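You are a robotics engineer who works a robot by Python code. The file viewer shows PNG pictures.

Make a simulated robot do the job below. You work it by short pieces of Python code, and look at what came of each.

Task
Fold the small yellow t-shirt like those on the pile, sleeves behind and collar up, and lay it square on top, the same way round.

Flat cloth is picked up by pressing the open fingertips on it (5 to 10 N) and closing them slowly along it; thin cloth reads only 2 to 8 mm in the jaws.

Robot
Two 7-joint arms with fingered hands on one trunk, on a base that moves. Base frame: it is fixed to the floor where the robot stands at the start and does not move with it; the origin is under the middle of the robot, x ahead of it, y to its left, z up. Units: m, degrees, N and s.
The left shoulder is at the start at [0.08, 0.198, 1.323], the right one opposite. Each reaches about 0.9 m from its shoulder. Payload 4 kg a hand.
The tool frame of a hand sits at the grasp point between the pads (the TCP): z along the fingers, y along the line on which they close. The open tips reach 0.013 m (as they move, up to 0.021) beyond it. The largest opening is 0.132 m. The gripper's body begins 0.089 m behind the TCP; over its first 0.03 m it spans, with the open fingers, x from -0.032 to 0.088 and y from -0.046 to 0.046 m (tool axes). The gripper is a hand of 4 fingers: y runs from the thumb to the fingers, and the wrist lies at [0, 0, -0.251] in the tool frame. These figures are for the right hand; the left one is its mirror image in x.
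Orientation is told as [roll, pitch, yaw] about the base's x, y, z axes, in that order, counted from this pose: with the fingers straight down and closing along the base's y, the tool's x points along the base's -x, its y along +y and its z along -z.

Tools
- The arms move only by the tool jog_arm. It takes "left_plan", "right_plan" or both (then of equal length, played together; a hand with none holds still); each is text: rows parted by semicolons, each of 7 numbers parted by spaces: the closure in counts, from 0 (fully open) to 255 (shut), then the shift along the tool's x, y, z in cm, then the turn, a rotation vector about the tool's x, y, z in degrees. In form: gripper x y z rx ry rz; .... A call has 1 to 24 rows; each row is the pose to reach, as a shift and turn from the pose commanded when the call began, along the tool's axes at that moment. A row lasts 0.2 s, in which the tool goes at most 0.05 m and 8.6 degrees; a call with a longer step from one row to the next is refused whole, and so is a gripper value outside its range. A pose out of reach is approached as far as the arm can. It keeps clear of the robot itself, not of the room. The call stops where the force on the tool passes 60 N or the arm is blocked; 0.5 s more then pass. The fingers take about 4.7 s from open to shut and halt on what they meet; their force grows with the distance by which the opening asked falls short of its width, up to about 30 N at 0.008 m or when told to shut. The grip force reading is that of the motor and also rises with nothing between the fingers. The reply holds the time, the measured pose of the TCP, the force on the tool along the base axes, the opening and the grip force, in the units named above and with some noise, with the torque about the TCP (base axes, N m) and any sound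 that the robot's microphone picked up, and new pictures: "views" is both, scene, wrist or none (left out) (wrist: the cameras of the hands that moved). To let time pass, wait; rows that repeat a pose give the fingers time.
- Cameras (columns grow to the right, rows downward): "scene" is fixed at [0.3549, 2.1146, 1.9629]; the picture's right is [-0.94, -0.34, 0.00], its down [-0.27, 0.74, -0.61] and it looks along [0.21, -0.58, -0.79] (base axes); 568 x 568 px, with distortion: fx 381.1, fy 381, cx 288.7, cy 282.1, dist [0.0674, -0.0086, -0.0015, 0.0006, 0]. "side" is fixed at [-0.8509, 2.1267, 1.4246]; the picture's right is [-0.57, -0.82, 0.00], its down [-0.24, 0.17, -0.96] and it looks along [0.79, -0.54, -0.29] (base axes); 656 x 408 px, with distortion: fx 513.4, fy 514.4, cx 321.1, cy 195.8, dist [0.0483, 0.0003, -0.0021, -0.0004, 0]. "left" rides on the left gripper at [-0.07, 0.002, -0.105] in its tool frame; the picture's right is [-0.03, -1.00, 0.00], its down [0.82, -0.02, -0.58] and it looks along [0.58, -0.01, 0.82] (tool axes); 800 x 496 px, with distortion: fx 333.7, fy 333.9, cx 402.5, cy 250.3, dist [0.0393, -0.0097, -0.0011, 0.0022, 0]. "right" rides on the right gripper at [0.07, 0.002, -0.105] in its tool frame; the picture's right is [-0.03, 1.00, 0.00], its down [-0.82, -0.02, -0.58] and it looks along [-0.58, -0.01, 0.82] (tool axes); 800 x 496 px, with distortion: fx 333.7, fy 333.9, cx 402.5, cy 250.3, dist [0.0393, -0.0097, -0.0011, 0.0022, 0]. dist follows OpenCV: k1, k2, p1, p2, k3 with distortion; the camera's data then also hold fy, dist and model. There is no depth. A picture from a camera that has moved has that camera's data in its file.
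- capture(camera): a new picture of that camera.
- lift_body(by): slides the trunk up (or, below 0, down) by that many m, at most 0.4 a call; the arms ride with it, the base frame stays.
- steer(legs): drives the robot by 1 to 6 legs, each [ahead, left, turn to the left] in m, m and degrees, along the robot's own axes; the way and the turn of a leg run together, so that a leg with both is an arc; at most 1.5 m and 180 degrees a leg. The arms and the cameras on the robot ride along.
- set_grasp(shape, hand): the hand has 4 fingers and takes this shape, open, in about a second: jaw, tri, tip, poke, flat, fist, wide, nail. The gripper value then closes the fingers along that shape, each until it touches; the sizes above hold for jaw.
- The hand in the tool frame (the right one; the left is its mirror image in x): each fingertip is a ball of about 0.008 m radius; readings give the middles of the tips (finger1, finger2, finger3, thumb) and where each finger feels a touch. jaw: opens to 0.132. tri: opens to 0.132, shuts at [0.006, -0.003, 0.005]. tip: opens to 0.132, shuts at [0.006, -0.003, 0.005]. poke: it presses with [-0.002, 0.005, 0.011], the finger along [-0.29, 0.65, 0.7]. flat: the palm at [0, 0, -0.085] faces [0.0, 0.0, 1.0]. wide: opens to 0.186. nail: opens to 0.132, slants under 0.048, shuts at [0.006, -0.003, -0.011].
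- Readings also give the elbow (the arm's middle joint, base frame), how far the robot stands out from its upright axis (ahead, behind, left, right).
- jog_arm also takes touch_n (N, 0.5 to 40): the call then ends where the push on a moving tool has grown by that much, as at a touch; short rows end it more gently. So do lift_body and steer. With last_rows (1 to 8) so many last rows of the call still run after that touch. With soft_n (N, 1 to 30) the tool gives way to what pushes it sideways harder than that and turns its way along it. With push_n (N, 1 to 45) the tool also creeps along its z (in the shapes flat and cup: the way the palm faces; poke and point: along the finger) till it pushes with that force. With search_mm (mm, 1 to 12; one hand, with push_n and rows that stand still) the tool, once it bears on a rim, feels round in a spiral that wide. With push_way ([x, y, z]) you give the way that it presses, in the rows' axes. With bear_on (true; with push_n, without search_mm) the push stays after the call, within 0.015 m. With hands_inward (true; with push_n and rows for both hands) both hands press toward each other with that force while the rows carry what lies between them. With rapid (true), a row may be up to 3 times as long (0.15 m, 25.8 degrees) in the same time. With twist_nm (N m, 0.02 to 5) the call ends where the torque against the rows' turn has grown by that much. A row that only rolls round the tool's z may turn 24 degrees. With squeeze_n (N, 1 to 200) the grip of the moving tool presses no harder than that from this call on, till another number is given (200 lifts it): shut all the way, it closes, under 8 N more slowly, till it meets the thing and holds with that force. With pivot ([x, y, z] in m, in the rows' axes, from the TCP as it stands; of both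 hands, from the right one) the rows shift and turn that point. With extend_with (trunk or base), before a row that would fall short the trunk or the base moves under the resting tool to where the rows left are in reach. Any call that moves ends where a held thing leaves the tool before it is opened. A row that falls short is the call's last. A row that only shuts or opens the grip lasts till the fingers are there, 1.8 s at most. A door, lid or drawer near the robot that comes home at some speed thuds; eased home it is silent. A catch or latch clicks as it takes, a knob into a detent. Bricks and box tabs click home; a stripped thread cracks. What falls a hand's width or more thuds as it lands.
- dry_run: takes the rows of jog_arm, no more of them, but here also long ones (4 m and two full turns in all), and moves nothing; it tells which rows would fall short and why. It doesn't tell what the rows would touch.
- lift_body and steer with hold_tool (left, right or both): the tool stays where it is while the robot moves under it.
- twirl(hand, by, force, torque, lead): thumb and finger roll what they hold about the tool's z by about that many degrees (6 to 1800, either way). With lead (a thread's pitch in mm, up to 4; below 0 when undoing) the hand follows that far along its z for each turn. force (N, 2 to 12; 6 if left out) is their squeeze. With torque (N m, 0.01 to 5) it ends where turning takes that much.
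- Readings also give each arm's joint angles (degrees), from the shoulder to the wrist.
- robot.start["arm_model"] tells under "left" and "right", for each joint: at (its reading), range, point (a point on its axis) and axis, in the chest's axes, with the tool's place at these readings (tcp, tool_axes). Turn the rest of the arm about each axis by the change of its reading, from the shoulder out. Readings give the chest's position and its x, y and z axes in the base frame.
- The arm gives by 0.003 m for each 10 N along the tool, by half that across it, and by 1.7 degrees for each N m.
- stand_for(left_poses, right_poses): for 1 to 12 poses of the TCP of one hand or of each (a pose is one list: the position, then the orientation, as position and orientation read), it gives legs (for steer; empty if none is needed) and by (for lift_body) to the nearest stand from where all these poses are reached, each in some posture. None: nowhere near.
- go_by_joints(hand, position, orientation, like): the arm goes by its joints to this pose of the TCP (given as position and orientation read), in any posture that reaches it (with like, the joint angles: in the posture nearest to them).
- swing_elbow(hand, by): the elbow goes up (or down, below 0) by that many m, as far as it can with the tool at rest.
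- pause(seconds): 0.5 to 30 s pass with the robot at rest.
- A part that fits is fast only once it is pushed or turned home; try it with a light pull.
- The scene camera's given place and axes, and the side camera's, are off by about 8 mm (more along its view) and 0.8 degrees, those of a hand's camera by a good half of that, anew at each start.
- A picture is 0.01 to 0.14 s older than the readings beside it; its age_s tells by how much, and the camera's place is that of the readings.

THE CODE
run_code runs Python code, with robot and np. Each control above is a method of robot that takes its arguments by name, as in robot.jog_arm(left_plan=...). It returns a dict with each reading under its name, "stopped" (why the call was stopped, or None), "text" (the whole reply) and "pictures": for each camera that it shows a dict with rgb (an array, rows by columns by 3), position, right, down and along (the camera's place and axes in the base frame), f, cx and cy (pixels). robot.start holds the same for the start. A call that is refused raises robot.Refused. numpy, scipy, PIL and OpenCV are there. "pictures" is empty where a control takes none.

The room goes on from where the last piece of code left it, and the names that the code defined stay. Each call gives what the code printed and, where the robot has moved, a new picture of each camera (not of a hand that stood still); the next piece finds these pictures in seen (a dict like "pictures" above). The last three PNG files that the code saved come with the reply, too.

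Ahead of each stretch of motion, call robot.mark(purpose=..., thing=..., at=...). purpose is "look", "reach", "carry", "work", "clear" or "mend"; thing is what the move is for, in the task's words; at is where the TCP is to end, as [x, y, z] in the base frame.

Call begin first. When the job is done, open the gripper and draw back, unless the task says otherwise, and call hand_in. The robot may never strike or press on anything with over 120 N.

Request:
begin()

```text
The code runs in /workdir/runs/start0.
t: 0.0
left_position: [0.3448, 0.1787, 0.979]
left_orientation: [0.0, 0.0, 0.0]
left_contact_force: [0.0, 0.0, 0.0]
left_ft_torque: [0.0, 0.0, 0.0]
left_width: 0.1319
left_grasp_force: 0.1
left_shape: jaw
left_fingertips: [[-0.0185, 0.074, 0.0054], [0.0173, 0.0737, 0.0054], [0.0183, -0.074, 0.0052], [-0.018, -0.0737, 0.0049]]
left_joint angles: [-4.1, -61.0, 95.1, 83.2, 108.5, 161.0, -157.4]
left_elbow: [0.057, 0.199, 1.123]
right_position: [0.3135, -0.0519, 0.9792]
right_orientation: [0.0, 0.1, 0.0]
right_contact_force: [0.0, 0.0, 0.0]
right_ft_torque: [0.0, 0.0, 0.0]
right_width: 0.1319
right_grasp_force: 0.0
right_shape: jaw
right_fingertips: [[0.0172, 0.0743, 0.0055], [-0.0184, 0.0746, 0.0053], [-0.018, -0.0732, 0.0058], [0.0183, -0.0738, 0.0052]]
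right_joint angles: [-32.0, -57.2, 94.1, 81.2, 105.8, 163.9, 47.8]
right_elbow: [0.07, -0.204, 1.119]
trunk travel left (down, up): [-0.732, 0.108]
robot x, y, heading: [-0.0007, -0.0027, 0.1]
stands out: [0.44, 0.28, 0.28, 0.35]
chest position: [0.0009, 0.0002, 1.3228]
chest axes: [[1.0, 0.0, -0.0007], [0.0, 1.0, -0.0001], [0.0007, 0.0001, 1.0]]
at 0 s; pictures: scene, right, left, side
```

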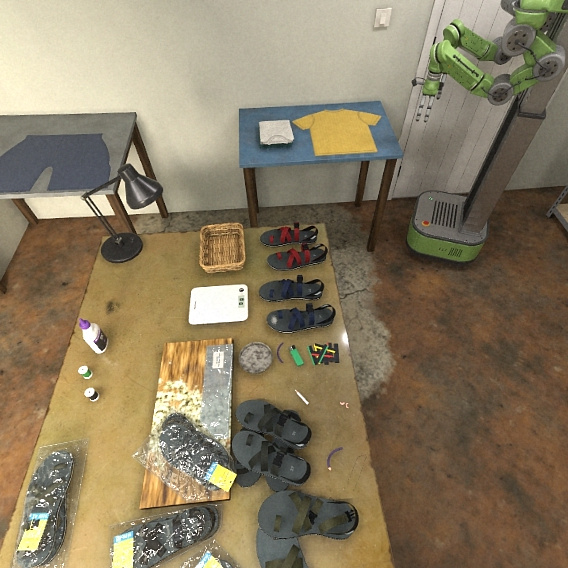

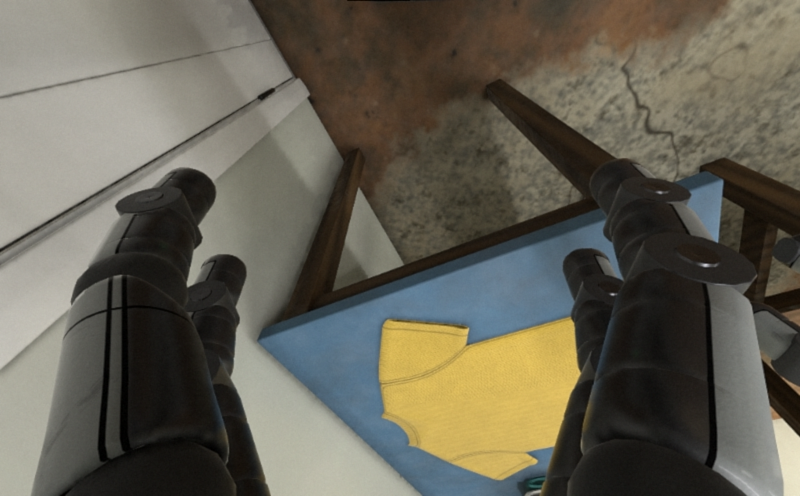

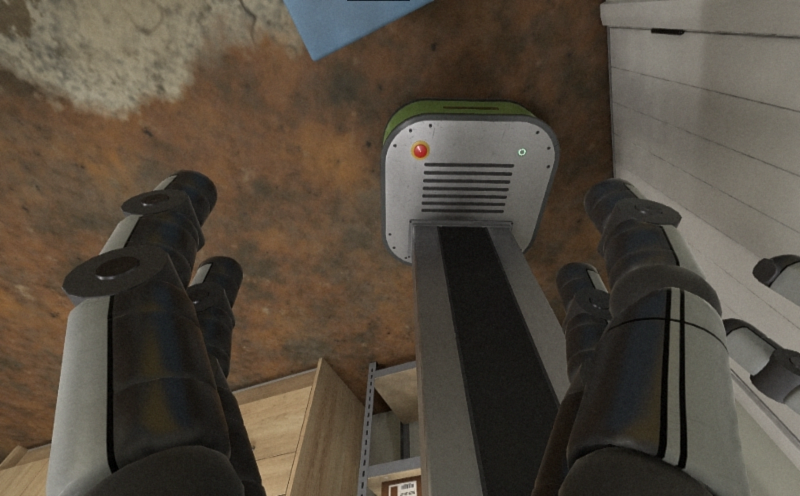

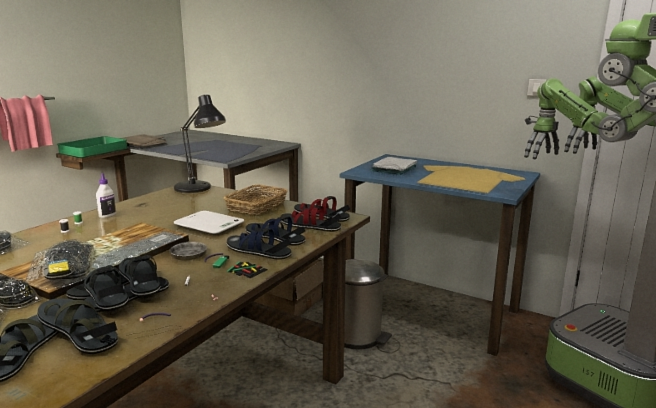

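```python
import json, cv2
from PIL import Image
print(robot.start.keys())
for k,v in robot.start['pictures'].items():
    print(k, {a:(b if a!='rgb' else b.shape) for a,b in v.items()})
print(json.dumps(robot.start['arm_model']))
P=robot.start['pictures']
def crop(p,box,s,name):
    im=Image.fromarray(p['rgb']).crop(box); im=im.resize((im.width*s,im.height*s),Image.BICUBIC); im.save(name)
crop(P['scene'],(230,90,410,180),6,'a.png')
crop(P['side'],(330,135,550,225),5,'b.png')
```

```text
dict_keys(['stopped', 'text', 't', 'left_position', 'left_orientation', 'left_contact_force', 'left_ft_torque', 'left_width', 'left_grasp_force', 'left_shape', 'left_fingertips', 'left_joint angles', 'left_elbow', 'right_position', 'right_orientation', 'right_contact_force', 'right_ft_torque', 'right_width', 'right_grasp_force', 'right_shape', 'right_fingertips', 'right_joint angles', 'right_elbow', 'trunk travel left (down, up)', 'robot x, y, heading', 'stands out', 'chest position', 'chest axes', 'pictures', 'arm_model'])
scene {'position': array([0.3549, 2.1146, 1.9629]), 'right': array([-0.941 , -0.3384,  0.    ]), 'down': array([-0.2677,  0.7444, -0.6118]), 'along': array([ 0.207 , -0.5757, -0.791 ]), 'f': 381.1, 'cx': 288.7, 'cy': 282.1, 'fy': 381.0, 'dist': array([ 0.0674, -0.0086, -0.0015,  0.0006,  0.    ]), 'model': 'radial', 'age_s': 0.102, 'rgb': (568, 568, 3)}
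right {'position': array([ 0.2445, -0.0504,  1.0837]), 'right': array([0.0264, 0.9997, 0.0023]), 'down': array([ 0.8165, -0.0229,  0.5768]), 'along': array([ 0.5767, -0.0134, -0.8169]), 'f': 333.7, 'cx': 402.5, 'cy': 250.3, 'fy': 333.9, 'dist': array([ 0.0393, -0.0097, -0.0011,  0.0022,  0.    ]), 'model': 'radial', 'age_s': 0.051, 'rgb': (496, 800, 3)}
left {'position': array([0.4141, 0.181 , 1.0846]), 'right': array([ 0.0246, -0.9997, -0.0022]), 'down': array([-0.8158, -0.0213,  0.578 ]), 'along': array([-0.5779, -0.0124, -0.8161]), 'f': 333.7, 'cx': 402.5, 'cy': 250.3, 'fy': 333.9, 'dist': array([ 0.0393, -0.0097, -0.0011,  0.0022,  0.    ]), 'model': 'radial', 'age_s': 0.03, 'rgb': (496, 800, 3)}
side {'position': array([-0.8509,  2.1267,  1.4246]), 'right': array([-0.5673, -0.8235,  0.    ]), 'down': array([-0.2426,  0.1671, -0.9556]), 'along': array([ 0.787 , -0.5421, -0.2946]), 'f': 513.4, 'cx': 321.1, 'cy': 195.8, 'fy': 514.4, 'dist': array([ 0.0483,  0.0003, -0.0021, -0.0004,  0.    ]), 'model': 'radial', 'age_s': 0.061, 'rgb': (408, 656, 3)}
{"left": {"at": [-4.11, -61.0, 95.11, 83.22, 108.48, 161.03, -157.4], "range": [[-107.0, 107.0], [-66.0, 124.0], [-26.0, 95.0], [2.0, 147.0], [-164.0, 164.0], [-164.0, 164.0], [-172.0, 172.0]], "point": [[0.0791, 0.1973, 0.1003], [0.0791, 0.1973, 0.0002], [-0.0673, 0.2079, -0.0813], [0.0564, 0.199, -0.2001], [0.1595, 0.1916, -0.1872], [0.3432, 0.1784, -0.0918], [0.3433, 0.1784, -0.1618]], "axis": [[-0.0007, -0.0001, 1.0], [-0.0717, -0.9974, -0.0002], [-0.0717, -0.9974, -0.0002], [-0.0717, -0.9974, -0.0002], [-0.8858, 0.0638, -0.4597], [-0.7999, 0.3326, 0.4995], [-0.0009, -0.0001, 1.0]], "slides": [false, false, false, false, false, false, false], "tcp": [0.3435, 0.1784, -0.3431], "tool_axes": [[-1.0, -0.0001, -0.0009], [-0.0001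, 1.0, 0.0001], [0.0009, 0.0001, -1.0]]}, "right": {"at": [-31.99, -57.25, 94.12, 81.15, 105.81, 163.88, 47.82], "range": [[-107.0, 107.0], [-66.0, 124.0], [-26.0, 95.0], [2.0, 147.0], [-164.0, 164.0], [-164.0, 164.0], [-172.0, 172.0]], "point": [[0.0791, -0.1977, 0.1002], [0.0791, -0.1977, 0.0002], [-0.0406, -0.2725, -0.0908], [0.0694, -0.2039, -0.2034], [0.1568, -0.1492, -0.1893], [0.3121, -0.0522, -0.0917], [0.3121, -0.0522, -0.1617]], "axis": [[0.0007, 0.0001, -1.0], [0.5298, -0.8481, 0.0002], [0.5298, -0.8481, 0.0002], [0.5298, -0.8481, 0.0002], [0.7484, 0.4676, 0.4704], [0.5818, 0.6415, -0.5], [0.0003, 0.0, -1.0]], "slides": [false, false, false, false, false, false, false], "tcp": [0.3122, -0.0522, -0.343], "tool_axes": [[-1.0, 0.0003, -0.0003], [0.0003, 1.0, 0.0], [0.0003, 0.0, -1.0]]}}
at 0 s; pictures: a.png, b.png
```

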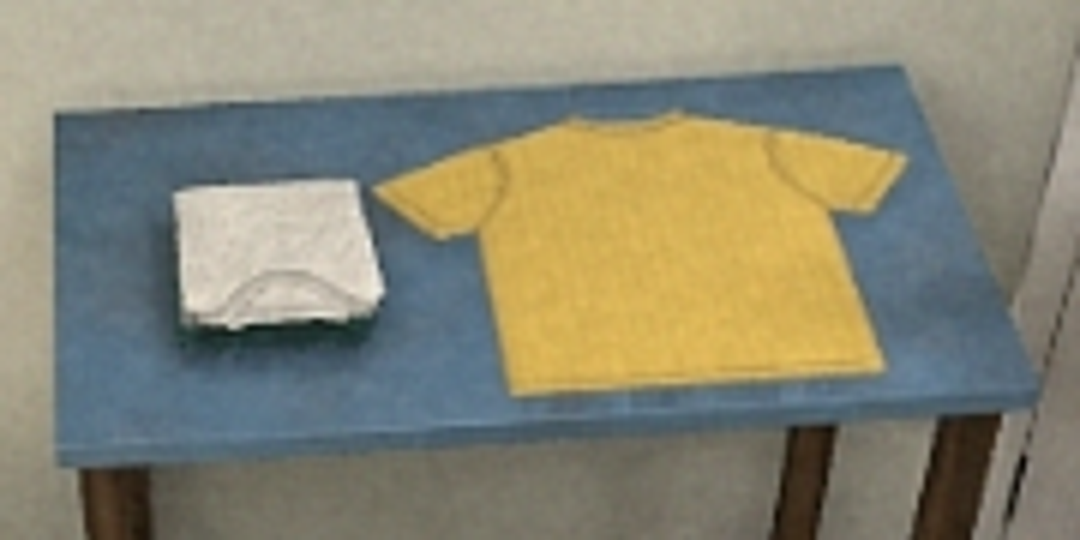

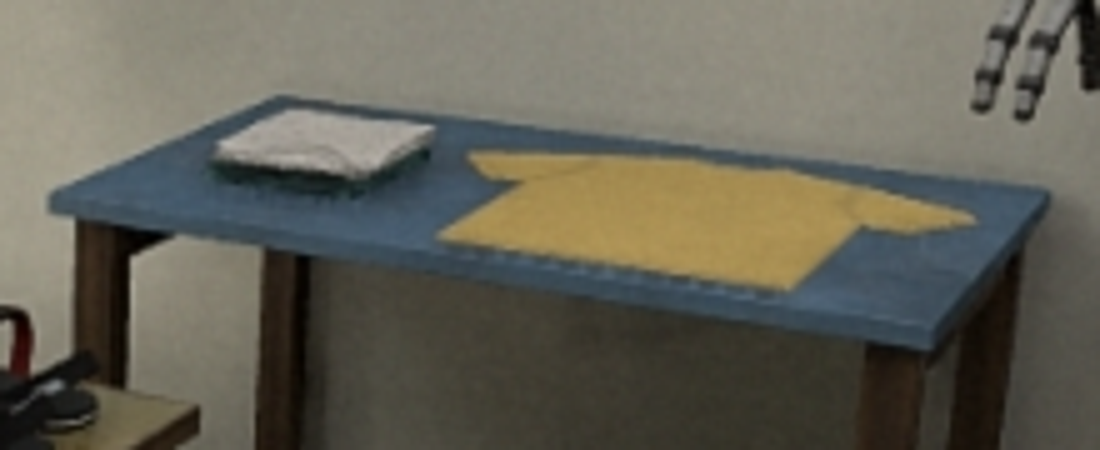

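```python
def Kd(p): return np.array([[p['f'],0,p['cx']],[0,p.get('fy',p['f']),p['cy']],[0,0,1.]]), np.array(p['dist'],float)
def Rc(p): return np.array([p['right'],p['down'],p['along']],float)
def ray(p,uv):
    K,d=Kd(p); n=cv2.undistortPoints(np.array([[uv]],float),K,d)[0,0]
    v=Rc(p).T@np.array([n[0],n[1],1.]); return np.array(p['position'],float), v/np.linalg.norm(v)
def onz(p,uv,z):
    o,v=ray(p,uv); return o+v*(z-o[2])/v[2]
def proj(p,X):
    K,d=Kd(p); X=np.atleast_2d(np.array(X,float)); c=(X-np.array(p['position']))@Rc(p).T
    uv,_=cv2.projectPoints(c,np.zeros(3),np.zeros(3),K,d); return uv[:,0]
def tri(obs):
    A=np.zeros((3,3));b=np.zeros(3);rs=[]
    for p,uv in obs:
        o,v=ray(p,uv);M=np.eye(3)-np.outer(v,v);A+=M;b+=M@o;rs.append((o,M))
    X=np.linalg.solve(A,b); return X,[round(float(np.linalg.norm(M@(X-o))),4) for o,M in rs]
np.set_printoptions(precision=4,suppress=True)
sc=lambda x,y:(230+(x+.5)/6-.5,90+(y+.5)/6-.5)
sd=lambda x,y:(330+(x+.5)/5-.5,135+(y+.5)/5-.5)
pts={'T_backleft':((55,115),(280,95),None),'T_backright':((905,65),(1050,190),(259,340)),'T_frontright':((1040,385),(935,332),(722,178)),'T_frontleft':((58,450),(48,195),None),
'hemL':((512,396),(437,237),None),'hemR':((887,370),(792,290),None),'slvR_out':((908,157),(977,219),(384,320)),'slvR_in':((868,213),(905,233),(469,327)),'slvL_out':((373,190),(468,153),(502,480)),'slvL_in':((440,240),(490,181),(538,461)),
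'pile_bl':((173,192),(285,108),None),'pile_br':((357,181),(437,126),None),'pile_fr':((384,300),(355,178),None),'pile_fl':((183,322),(213,153),None)}
for k,(a,b,c) in pts.items():
    o=[(P['scene'],sc(*a)),(P['side'],sd(*b))]
    print(k,*tri(o), end=' ')
    if c: print(*tri(o+[(P['right'],c)]),end='')
    print()
```

```text
T_backleft [1.3923 0.1153 0.7661] [0.0019, 0.0019] 
T_backright [ 0.6172 -0.2414  0.7674] [0.0091, 0.0091] [ 0.6238 -0.2626  0.7608] [0.0091, 0.0122, 0.0044]
T_frontright [0.3947 0.2538 0.7654] [0.0105, 0.0105] [0.392  0.259  0.7677] [0.0107, 0.0106, 0.002]
T_frontleft [1.1632 0.6236 0.7713] [0.0054, 0.0054] 
hemL [0.8211 0.4201 0.7732] [0.0047, 0.0047] 
hemR [0.5227 0.281  0.7732] [0.0075, 0.0075] 
slvR_out [ 0.5774 -0.063   0.7733] [0.0088, 0.0088] [ 0.5835 -0.0808  0.7665] [0.0094, 0.011, 0.0031]
slvR_in [0.593  0.0284 0.7676] [0.0056, 0.0056] [0.593  0.0311 0.7699] [0.0051, 0.0064, 0.0027]
slvL_out [1.045  0.1525 0.7731] [0.0054, 0.0054] [1.0534 0.1407 0.7719] [0.0068, 0.0085, 0.0087]
slvL_in [0.9599 0.2056 0.7684] [0.0062, 0.0062] [0.9663 0.1981 0.7701] [0.0068, 0.0098, 0.0106]
pile_bl [1.1959 0.2804 0.8106] [0.0052, 0.0052] 
pile_br [1.0429 0.2035 0.8097] [0.0052, 0.0052] 
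pile_fr [0.9561 0.3907 0.8069] [0.0161, 0.0161] 
pile_fl [1.1169 0.4489 0.7986] [0.0037, 0.0037]
at 0 s; pictures: none, as the robot has not moved
```

```python
print('bench corner',*tri([(P['scene'],(325,223)),(P['side'],(370,215))]))
zb=tri([(P['scene'],(325,223)),(P['side'],(370,215))])[0][2]
for uv in [(325,223),(393,567),(105,231),(355,380)]: print(uv,onz(P['scene'],uv,zb))
for uv in [(370,215),(228,305),(60,405)]: print(uv,onz(P['side'],uv,zb))
for n,uv in [('benchleg',(333,383)),('bin front',(362,349)),('bin pedal',(386,342)),('bin right',(381,335)),('blue leg FR',(493,354)),('blue leg BR',(515,311))]: print(n,onz(P['side'],uv,0))
for n,uv in [('blue leg FR',(371,250)),('blue leg FL',(254,226)),('wall',(400,200)),('wall',(170,212)),('shelf',(548,215))]: print(n,onz(P['scene'],uv,0))
def ortho(p,z,o,ex,ey,xr,yr,res=0.001):
    # columns along ex, rows along -ey
    xs=np.arange(xr[0],xr[1],res); ys=np.arange(yr[1],yr[0],-res)
    X,Y=np.meshgrid(xs,ys)
    W=np.array(o)[None,None,:]+X[...,None]*np.array(ex)+Y[...,None]*np.array(ey); W[...,2]=z
    c=(W.reshape(-1,3)-np.array(p['position']))@Rc(p).T
    x=c[:,0]/c[:,2];y=c[:,1]/c[:,2];k1,k2,p1,p2,k3=p['dist'];r2=x*x+y*y
    g=1+k1*r2+k2*r2*r2+k3*r2**3
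    xd=x*g+2*p1*x*y+p2*(r2+2*x*x); yd=y*g+p1*(r2+2*y*y)+2*p2*x*y
    u=p['f']*xd+p['cx'];v=p['fy']*yd+p['cy']; bad=(c[:,2]<=0)|(r2>3)
    u[bad]=-10
    return cv2.remap(p['rgb'],u.reshape(X.shape).astype(np.float32),v.reshape(X.shape).astype(np.float32),cv2.INTER_CUBIC)
im=ortho(P['scene'],0.0,[0,0,0],[0,-1,0],[1,0,0],(-2,1),(-1.2,1.8),0.004); Image.fromarray(im).save('a.png')
crop(P['side'],(250,150,656,408),3,'b.png')
crop(P['right'],(250,280,650,496),3,'c.png')
```

```text
bench corner [0.6325 0.8631 0.7505] [0.0052, 0.0052]
(325, 223) [0.6318 0.856  0.7505]
(393, 567) [0.1238 1.9901 0.7505]
(105, 231) [1.5307 1.239  0.7505]
(355, 380) [0.324  1.5465 0.7505]
(370, 215) [0.6266 0.873  0.7505]
(228, 305) [0.2859 1.6414 0.7505]
(60, 405) [0.1181 2.0628 0.7505]
benchleg [0.6737 1.0141 0.    ]
bin front [0.7988 0.7528 0.    ]
bin pedal [0.7784 0.6189 0.    ]
bin right [0.8389 0.5984 0.    ]
blue leg FR [0.4231 0.2694 0.    ]
blue leg BR [ 0.6105 -0.1579  0.    ]
blue leg FR [0.4268 0.2282 0.    ]
blue leg FL [1.2838 0.2829 0.    ]
wall [ 0.331  -0.3588  0.    ]
wall [1.9333 0.3617 0.    ]
shelf [-0.6977 -0.5307 -0.    ]
at 0 s; pictures: a.png, b.png, c.png
```

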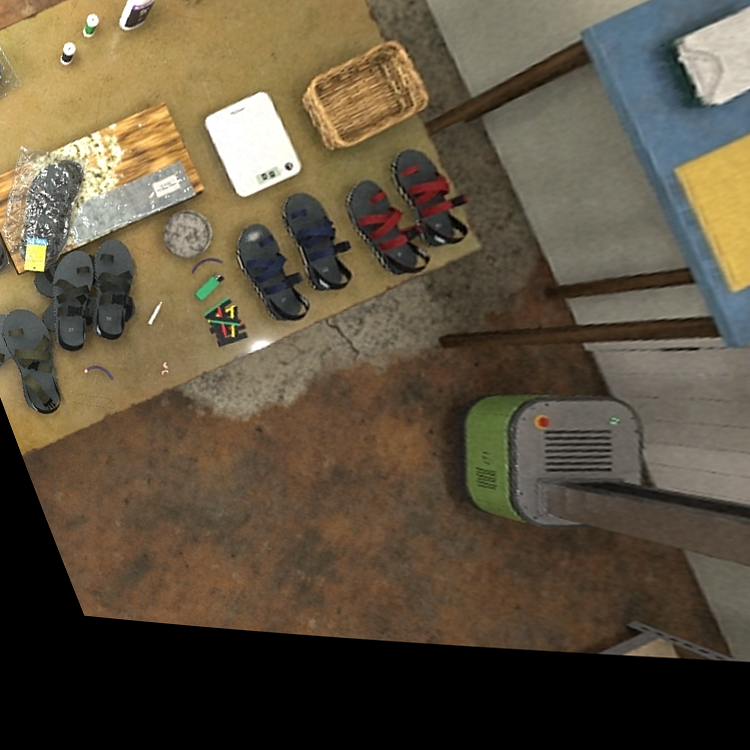

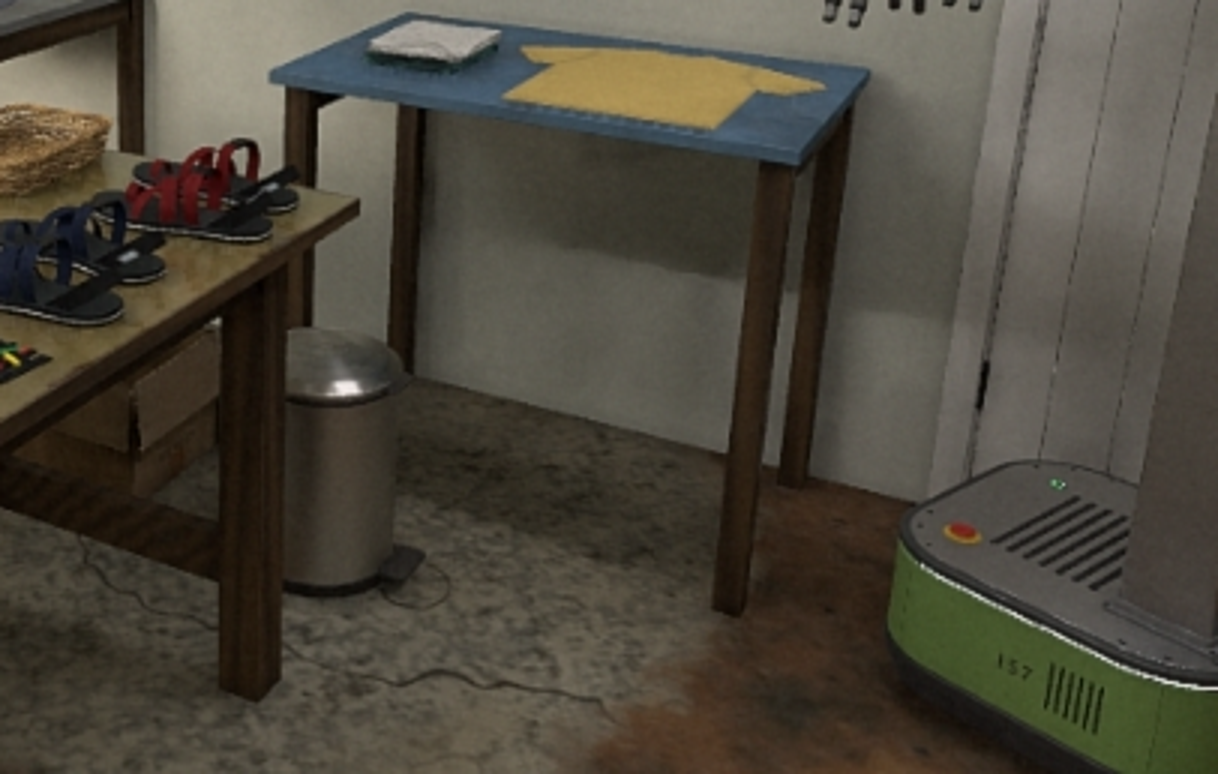

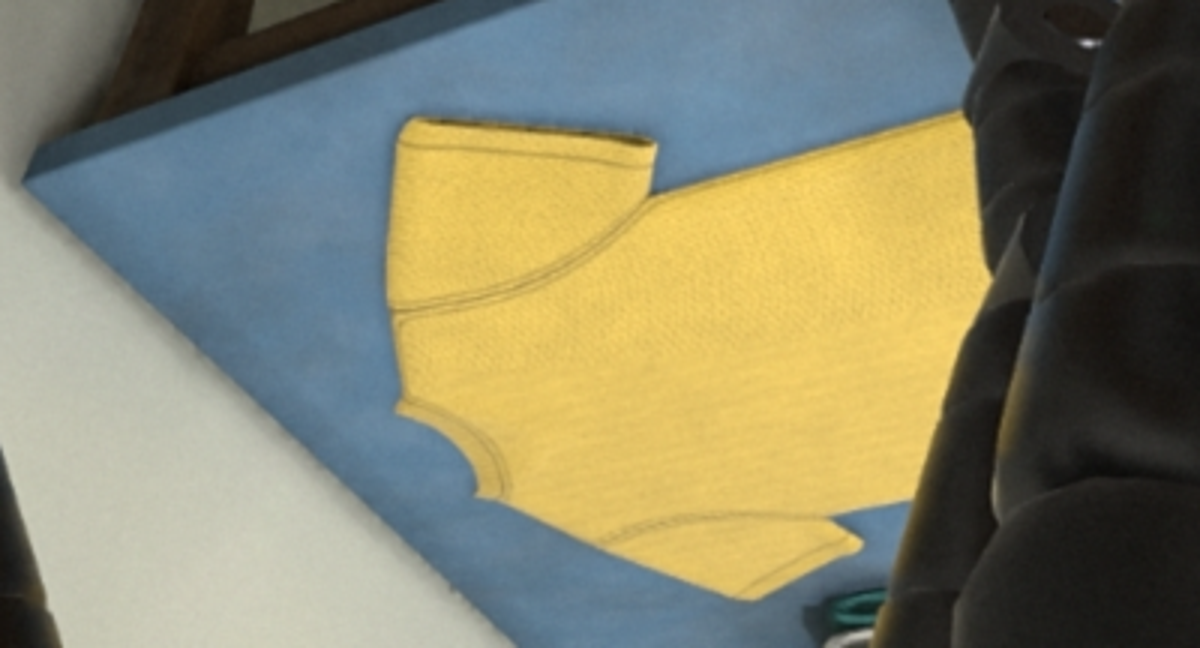

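```python
print('estop',*tri([(P['scene'],(426,222)),(P['side'],(570.5,327.5)),(P['left'],(421,150))]))
print('led',*tri([(P['side'],(602.5,311)),(P['left'],(522,152))]))
zb=0.27
ZT=0.768
ang=np.radians(25.0); EU=np.array([np.cos(ang),np.sin(ang),0]); EV=np.array([np.sin(ang),-np.cos(ang),0]); O=np.array([0.392,0.259,0])
def uv(X): X=np.array(X,float); return np.array([(X-O)@EU,(X-O)@EV,X[2]])
def W(u,v,z): return O+u*EU+v*EV+np.array([0,0,z])
from PIL import ImageDraw
def tabview(p,z,ur=(-0.1,0.95),vr=(-0.05,0.65),res=0.001,grid=0.05):
    # as seen from the table's front: columns = -u, rows = -v
    im=ortho(p,z,O,-EU,EV,(-ur[1],-ur[0]),vr,res); im=Image.fromarray(im); d=ImageDraw.Draw(im,'RGBA')
    if grid:
        for u in np.arange(np.ceil(ur[0]/grid)*grid,ur[1],grid):
            x=(ur[1]-u)/res; d.line([(x,0),(x,im.height)],fill=(255,0,0,70)); d.text((x+2,2),'%.2f'%u,fill=(255,0,0,255))
        for v in np.arange(np.ceil(vr[0]/grid)*grid,vr[1],grid):
            y=(vr[1]-v)/res; d.line([(0,y),(im.width,y)],fill=(255,0,0,70)); d.text((2,y+2),'%.2f'%v,fill=(255,0,0,255))
    return im
tabview(P['scene'],ZT).save('a.png'); tabview(P['right'],ZT).save('b.png')
```

```text
estop [0.1432 0.1338 0.2497] [0.0128, 0.0202, 0.0103]
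led [ 0.143  -0.1168  0.2404] [0.0152, 0.0152]
at 0 s; pictures: a.png, b.png
```

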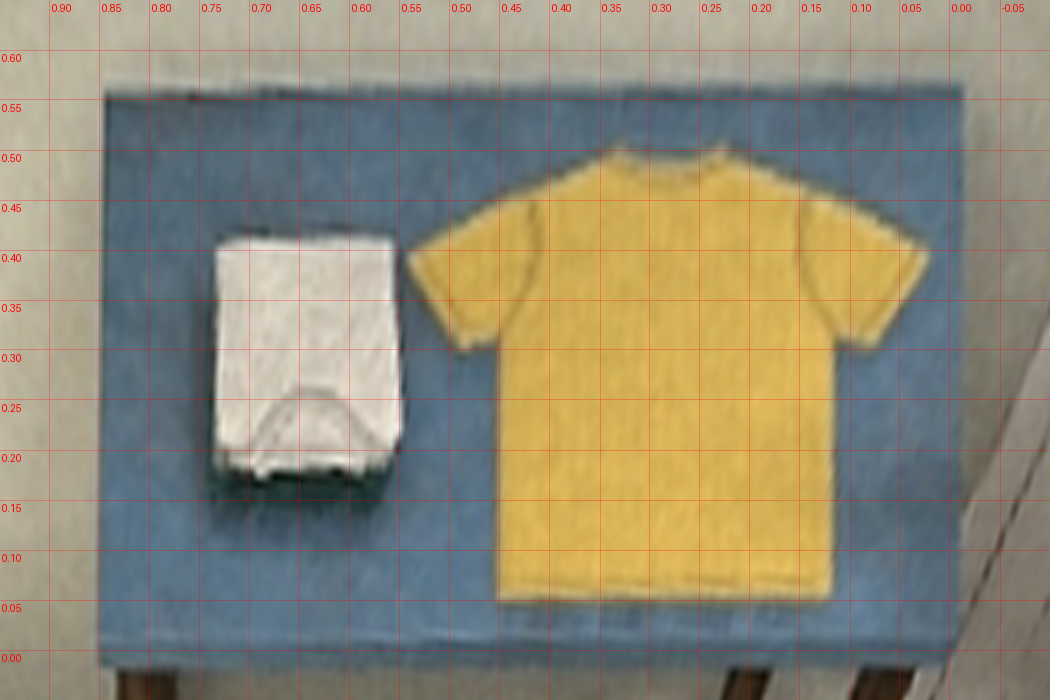

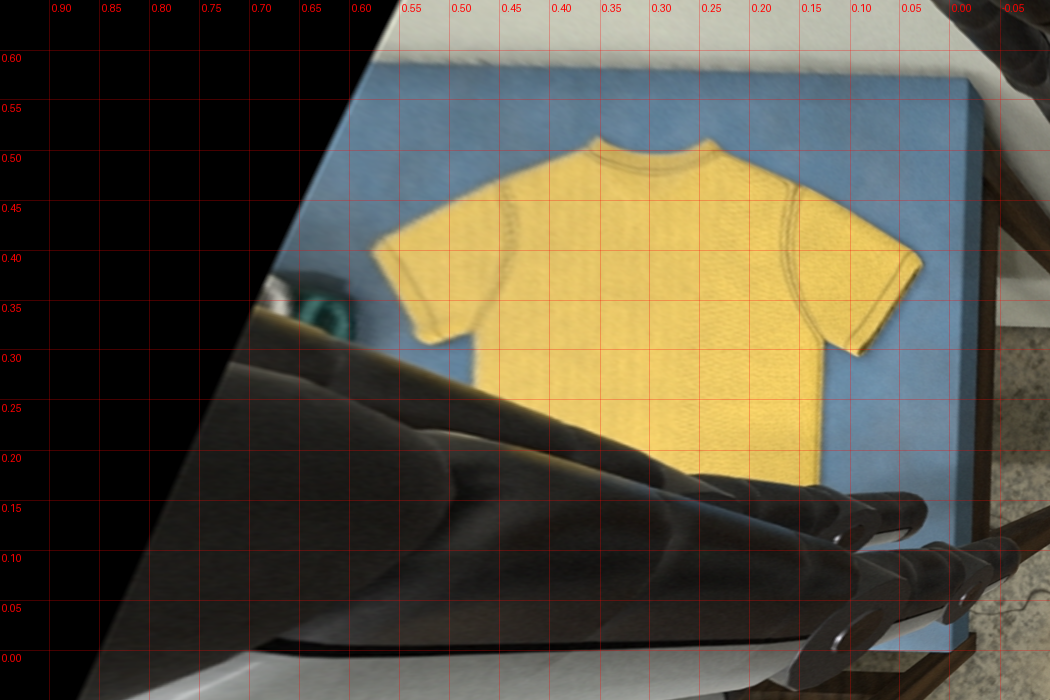

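```python
im=Image.fromarray(ortho(P['left'],0.24,[0,0,0],[0,-1,0],[1,0,0],(-0.5,0.5),(-0.5,0.5),0.001)); d=ImageDraw.Draw(im,'RGBA')
for k in range(0,1000,100): d.line([(k,0),(k,1000)],fill=(255,0,0,90)); d.line([(0,k),(1000,k)],fill=(255,0,0,90))
im.save('a.png')
tabview(P['side'],0.0,(-0.8,1.2),(-1.0,0.7),0.002,0.1).save('b.png')
tabview(P['right'],0.0,(-0.8,1.2),(-1.0,0.7),0.002,0.1).save('c.png')
print(uv([0,0,0]))
```

```text
[-0.4647  0.0691  0.    ]
at 0 s; pictures: a.png, b.png, c.png
```

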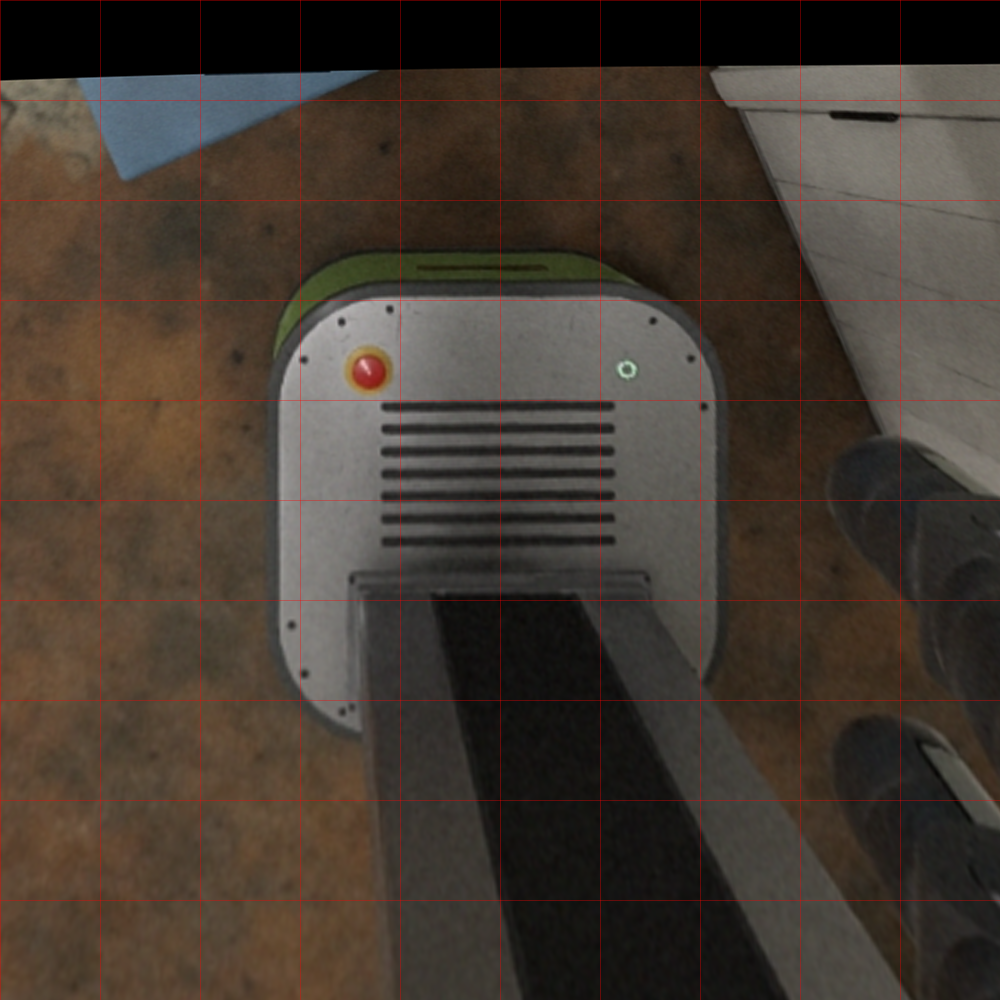

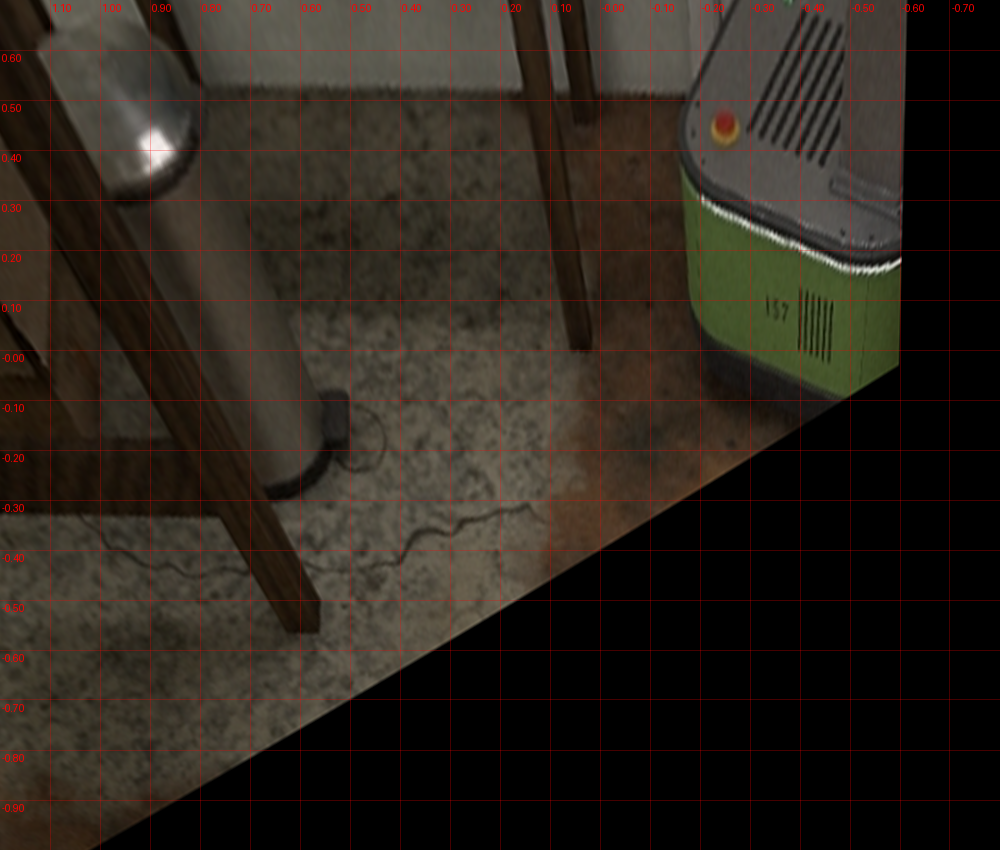

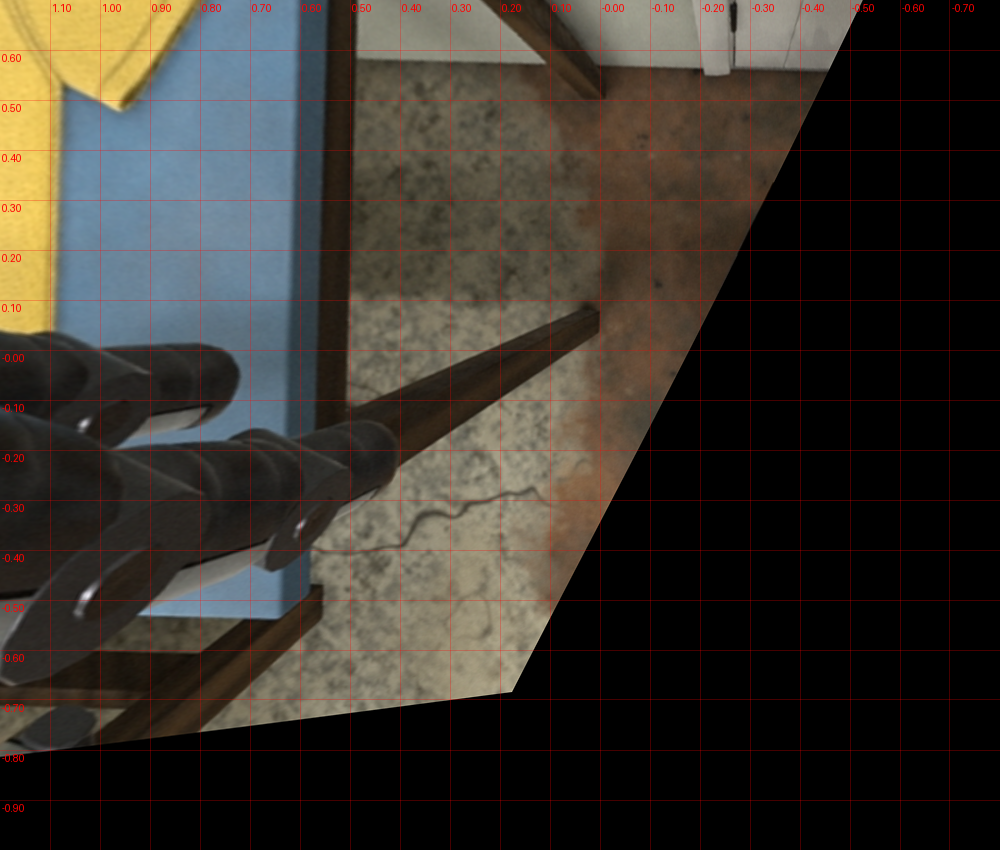

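```python
crop(P['left'],(270,0,450,80),5,'a.png'); crop(P['right'],(660,140,800,260),6,'b.png'); crop(P['right'],(230,280,370,380),6,'c.png')
X,e=tri([(P['left'],(313.5,59.5)),(P['right'],(722.5,178.5))]); print(X,e,uv(X))
from scipy.spatial.transform import Rotation as Rot
from scipy.optimize import least_squares
AM=robot.start['arm_model']
def fk(h,q):
    m=AM[h]; R=np.eye(3); t=np.zeros(3); pts=[]
    for i in range(7):
        p=np.array(m['point'][i]); a=np.array(m['axis'][i]); a=a/np.linalg.norm(a)
        pts.append(R@p+t)
        Ri=Rot.from_rotvec(a*np.radians(q[i]-m['at'][i])).as_matrix()
        t=R@(p-Ri@p)+t; R=R@Ri
    return R@np.array(m['tcp'])+t, R@np.array(m['tool_axes']).T, np.array(pts)
R0=np.array([[-1,0,0],[0,1,0],[0,0,-1.]])
def Rof(o): return Rot.from_euler('xyz',o,degrees=True).as_matrix()@R0
def oof(R): return Rot.from_matrix(R@R0.T).as_euler('xyz',degrees=True)
def ik(h,p,R,q0=None):
    m=AM[h]; rg=np.array(m['range'],float); q0=np.clip(np.array(m['at'] if q0 is None else q0,float),rg[:,0]+.5,rg[:,1]-.5)
    def f(q):
        a,b,_=fk(h,q); return np.r_[(a-p)*100,Rot.from_matrix(b@R.T).as_rotvec()*30,(q-q0)*1e-4]
    s=least_squares(f,q0,bounds=(rg[:,0],rg[:,1])); return s.x,np.linalg.norm(s.fun[:6])
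for h in ['left','right']:
    for q in ([0,90,0,2,0,0,0],[0,0,0,2,0,0,0]):
        a,b,pts=fk(h,q); print(h,q,a,pts[[1,2,3,5]].round(3).tolist())
```

```text
[0.3829 0.2495 0.7806] [0.0026, 0.0026] [-0.0123  0.0047  0.7806]
left [0, 90, 0, 2, 0, 0, 0] [0.9723 0.1972 0.0201] [[0.079, 0.197, 0.0], [0.247, 0.197, 0.0], [0.415, 0.197, 0.036], [0.721, 0.197, 0.011]]
left [0, 0, 0, 2, 0, 0, 0] [ 0.099   0.1974 -0.893 ] [[0.079, 0.197, 0.0], [0.079, 0.197, -0.168], [0.115, 0.197, -0.336], [0.09, 0.197, -0.642]]
right [0, 90, 0, 2, 0, 0, 0] [ 0.9722 -0.1977  0.0204] [[0.079, -0.198, 0.0], [0.247, -0.198, 0.0], [0.415, -0.198, 0.037], [0.721, -0.198, 0.011]]
right [0, 0, 0, 2, 0, 0, 0] [ 0.0993 -0.1975 -0.8929] [[0.079, -0.198, 0.0], [0.079, -0.198, -0.168], [0.115, -0.198, -0.336], [0.09, -0.198, -0.642]]
at 0 s; pictures: a.png, b.png, c.png
```

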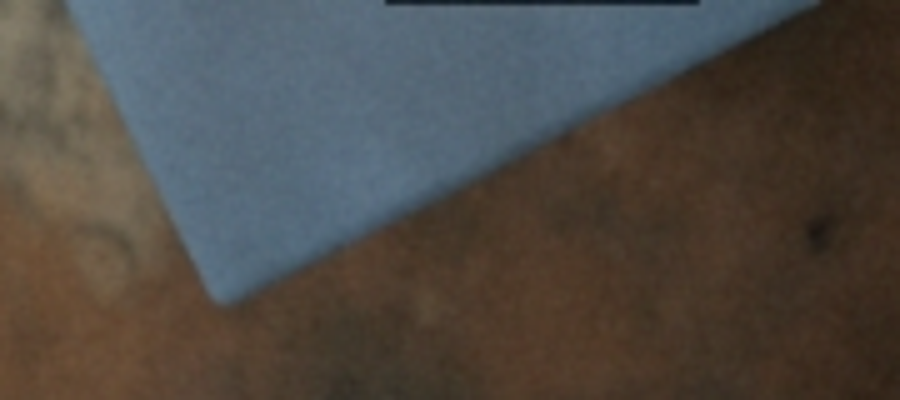

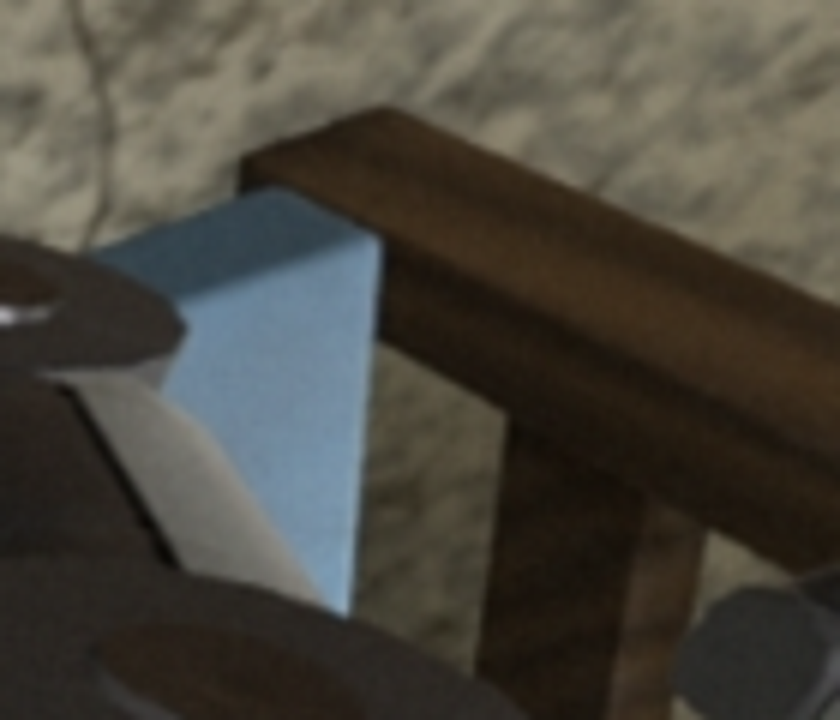

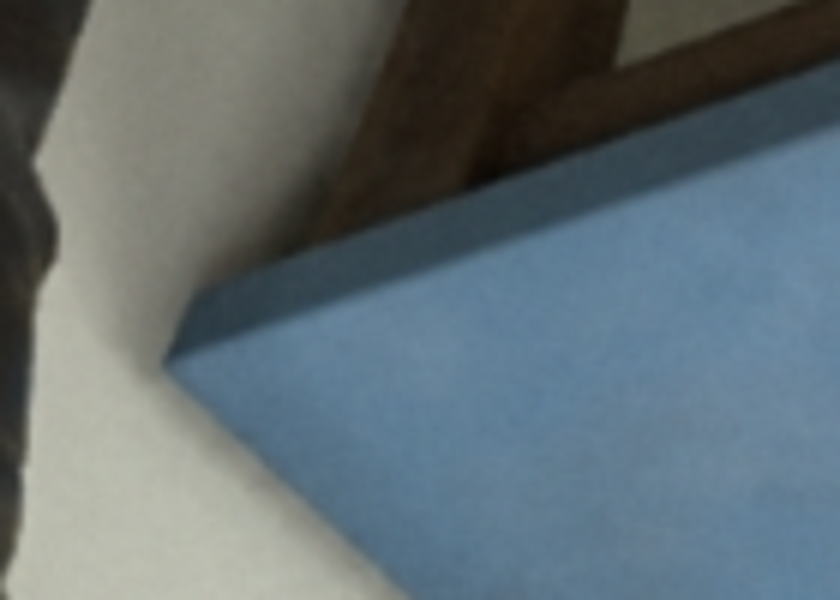

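```python
ZT=0.777
for n,px in [('FR',(722.8,179.5)),('BR',(257,340)),('slvtip',(384,321)),('cuff',(469,327)),('pit',(467,345)),('neckR',(382,416)),('neckL',(409,445)),('slvLtip',(501,480)),('cuffL',(538,461)),('pitL',(527,451.5))]:
    print(n,uv(onz(P['right'],px,ZT)))
print('L FR',uv(onz(P['left'],(314,61),ZT)),uv(onz(P['left'],(283,0),ZT)),uv(onz(P['left'],(434,0),ZT)))
print('leg',[uv(onz(P['right'],px,0)) for px in [(485,86),(500,79),(486,97)]])
def stand(bu,bv,th,z):
    f=np.sin(np.radians(th))*EU+np.cos(np.radians(th))*EV; l=np.array([-f[1],f[0],0]); return W(bu,bv,z),np.array([f,l,[0,0,1]]).T
def chk(h,S,p,R,q0=None,pr=True):
    c,Rb=S; q,e=ik(h,Rb.T@(p-c),Rb.T@R,q0); a,b,pts=fk(h,q); pw=[uv(Rb@x+c) for x in pts]
    if pr: print(h,uv(p).round(3),'err %.2f'%e,q.round(0),'j3',pw[2].round(2),'elb',pw[3].round(2))
    return q
for z in (1.2,1.08):
    S=stand(-0.228,0.19,100,z); print('z',z)
    for yaw in (-65,115):
        q=None
        for p in [(0.05,0.36,0.79),(0.2,0.36,0.93),(0.345,0.36,0.8),(0.51,0.36,0.79),(0.37,0.36,0.93),(0.225,0.36,0.8)]: q=chk('right',S,W(*p),Rof([0,0,yaw]),q)
    for yaw,q in ((-65,None),(115,[-4,-61,95,83,108,161,0])):
        for p in [(0.135,0.08,0.79),(0.26,0.08,0.8),(0.435,0.08,0.79),(0.31,0.08,0.8)]: q=chk('left',S,W(*p),Rof([0,0,yaw]),q)
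```

```text
FR [-0.0073  0.0045  0.777 ]
BR [-0.0249  0.5607  0.777 ]
slvtip [0.021 0.387 0.777]
cuff [0.0818 0.2907 0.777 ]
pit [0.1152 0.3059 0.777 ]
neckR [0.2245 0.5008 0.777 ]
neckL [0.3357 0.5036 0.777 ]
slvLtip [0.5558 0.3943 0.777 ]
cuffL [0.5031 0.3031 0.777 ]
pitL [0.4559 0.3122 0.777 ]
L FR [-0.0145  0.0012  0.777 ] [0.0269 0.0013 0.777 ] [-0.017   0.1022  0.777 ]
leg [array([0.0036, 0.0801, 0.    ]), array([0.0058, 0.0361, 0.    ]), array([0.0331, 0.0866, 0.    ])]
z 1.2
right [0.05 0.36 0.79] err 0.00 [  6. -54.  47. 125. 106. 164. 109.] j3 [-0.25  0.38  1.1 ] elb [-0.24  0.38  0.93]
right [0.2  0.36 0.93] err 5.03 [  8. -49.  95.  79. 106. 164. 108.] j3 [-0.24  0.38  1.09] elb [-0.1   0.37  1.  ]
right [0.345 0.36  0.8  ] err 0.00 [  9.   1.  57.  54. 122. 145. 123.] j3 [-0.11  0.37  1.03] elb [0.05 0.37 0.97]
right [0.51 0.36 0.79] err 0.00 [  9.  70.  -5.  20. 148. 103. 149.] j3 [0.04 0.37 1.14] elb [0.21 0.37 1.1 ]
right [0.37 0.36 0.93] err 0.00 [  9.  11.  92.   7. 124. 143. 125.] j3 [-0.08  0.37  1.04] elb [0.07 0.37 1.11]
right [0.225 0.36  0.8  ] err 0.00 [  8. -44.  95.  55. 130. 135. 132.] j3 [-0.23  0.37  1.08] elb [-0.08  0.37  1.  ]
right [0.05 0.36 0.79] err 0.00 [  6. -66.  61. 116. 121. 146. -55.] j3 [-0.27  0.38  1.13] elb [-0.25  0.38  0.96]
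right [0.2  0.36 0.93] err 5.03 [  8. -49.  95.  79. 106. 164. -72.] j3 [-0.24  0.38  1.09] elb [-0.1   0.37  1.  ]
right [0.345 0.36  0.8  ] err 0.00 [  9.   1.  57.  54. 122. 145. -57.] j3 [-0.11  0.37  1.03] elb [0.05 0.37 0.97]
right [0.51 0.36 0.79] err 0.00 [  9.  70.  -5.  20. 148. 103. -31.] j3 [0.04 0.37 1.14] elb [0.21 0.37 1.1 ]
right [0.37 0.36 0.93] err 0.00 [  9.  11.  92.   7. 124. 143. -55.] j3 [-0.08  0.37  1.04] elb [0.07 0.37 1.11]
right [0.225 0.36  0.8  ] err 0.00 [  8. -44.  95.  55. 130. 135. -48.] j3 [-0.23  0.37  1.08] elb [-0.08  0.37  1.  ]
left [0.135 0.08  0.79 ] err 10.28 [ -42.  -62.   95.   63.  138.  105. -172.] j3 [-0.31 -0.1   1.12] elb [-0.21 -0.03  1.  ]
left [0.26 0.08 0.8 ] err 11.21 [ -33.  -10.   95.    2.  141.   97. -172.] j3 [-0.21 -0.03  1.03] elb [-0.05  0.04  1.06]
left [0.435 0.08  0.79 ] err 7.98 [ -25.   92.  -26.    2.  150.   74. -172.] j3 [-0.02  0.02  1.21] elb [0.14 0.07 1.17]
left [0.31 0.08 0.8 ] err 12.02 [ -29.   90.  -26.    2.  146.   86. -172.] j3 [-0.03  0.04  1.2 ] elb [0.13 0.09 1.16]
left [0.135 0.08  0.79 ] err 0.00 [-27. -40.  84.  65. 126. 140. -37.] j3 [-0.29 -0.05  1.07] elb [-0.15 -0.01  0.98]
left [0.26 0.08 0.8 ] err 0.00 [-22.  -5.  69.  43. 128. 137. -40.] j3 [-0.2  -0.02  1.03] elb [-0.03  0.01  0.99]
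left [0.435 0.08  0.79 ] err 0.00 [-19.  75. -11.  19. 149. 100. -22.] j3 [-0.02  0.01  1.16] elb [0.14 0.03 1.11]
left [0.31 0.08 0.8 ] err 8.13 [-21.  93. -26.   2. 152.  94. -17.] j3 [-0.02  0.01  1.21] elb [0.15 0.05 1.17]
z 1.08
right [0.05 0.36 0.79] err 6.31 [  6. -66.  61. 131. 106. 164. 109.] j3 [-0.27  0.38  1.01] elb [-0.25  0.38  0.84]
right [0.2  0.36 0.93] err 13.44 [  8. -54.  95.  96. 106. 164. 108.] j3 [-0.25  0.38  0.98] elb [-0.12  0.37  0.88]
right [0.345 0.36  0.8  ] err 0.00 [  9.   2.  85.  31. 106. 164. 107.] j3 [-0.11  0.37  0.91] elb [0.06 0.37 0.94]
right [0.51 0.36 0.79] err 0.00 [  9.  62.  19.  21. 134. 128. 135.] j3 [0.03 0.37 1.  ] elb [0.2  0.37 1.01]
right [0.37 0.36 0.93] err 2.17 [  9.  24.  95.   2. 106. 164. 107.] j3 [-0.05  0.37  0.93] elb [0.08 0.37 1.04]
right [0.225 0.36  0.8  ] err 3.98 [  8. -40.  95.  68. 106. 164. 108.] j3 [-0.22  0.37  0.95] elb [-0.06  0.37  0.89]
right [0.05 0.36 0.79] err 6.31 [  6. -66.  61. 131. 106. 164. -71.] j3 [-0.27  0.38  1.01] elb [-0.25  0.38  0.84]
right [0.2  0.36 0.93] err 13.44 [  8. -54.  95.  96. 106. 164. -72.] j3 [-0.25  0.38  0.98] elb [-0.12  0.37  0.88]
right [0.345 0.36  0.8  ] err 0.00 [  9.   2.  85.  31. 106. 164. -73.] j3 [-0.11  0.37  0.91] elb [0.06 0.37 0.94]
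right [0.51 0.36 0.79] err 0.00 [  9.  62.  19.  21. 134. 128. -45.] j3 [0.03 0.37 1.  ] elb [0.2  0.37 1.01]
right [0.37 0.36 0.93] err 2.17 [  9.  24.  95.   2. 106. 164. -73.] j3 [-0.05  0.37  0.93] elb [0.08 0.37 1.04]
right [0.225 0.36  0.8  ] err 3.98 [  8. -40.  95.  68. 106. 164. -72.] j3 [-0.22  0.37  0.95] elb [-0.06  0.37  0.89]
left [0.135 0.08  0.79 ] err 15.34 [ -46.  -66.   95.   82.  130.  118. -172.] j3 [-0.31 -0.11  1.01] elb [-0.22 -0.04  0.88]
left [0.26 0.08 0.8 ] err 16.33 [ -35.    1.   95.    2.  135.  111. -172.] j3 [-0.18 -0.02  0.91] elb [-0.03  0.05  0.97]
left [0.435 0.08  0.79 ] err 10.88 [ -26.  102.  -26.    2.  145.   87. -172.] j3 [-0.03  0.03  1.11] elb [0.14 0.07 1.11]
left [0.31 0.08 0.8 ] err 15.88 [ -30.  101.  -26.    2.  140.  100. -172.] j3 [-0.03  0.04  1.11] elb [0.13 0.1  1.1 ]
left [0.135 0.08  0.79 ] err 3.37 [-27. -42.  95.  69. 106. 164. -57.] j3 [-0.29 -0.05  0.96] elb [-0.14 -0.01  0.88]
left [0.26 0.08 0.8 ] err 0.00 [-22.  -0.  87.  31. 106. 164. -62.] j3 [-0.19 -0.02  0.91] elb [-0.02  0.02  0.94]
left [0.435 0.08  0.79 ] err 0.00 [-19.  63.  18.  21. 135. 127. -36.] j3 [-0.04  0.01  1.  ] elb [0.13 0.03 1.01]
left [0.31 0.08 0.8 ] err 0.00 [-21.  15.  78.  20. 119. 150. -50.] j3 [-0.14 -0.01  0.92] elb [0.02 0.02 0.96]
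at 0 s; pictures: none, as the robot has not moved
```

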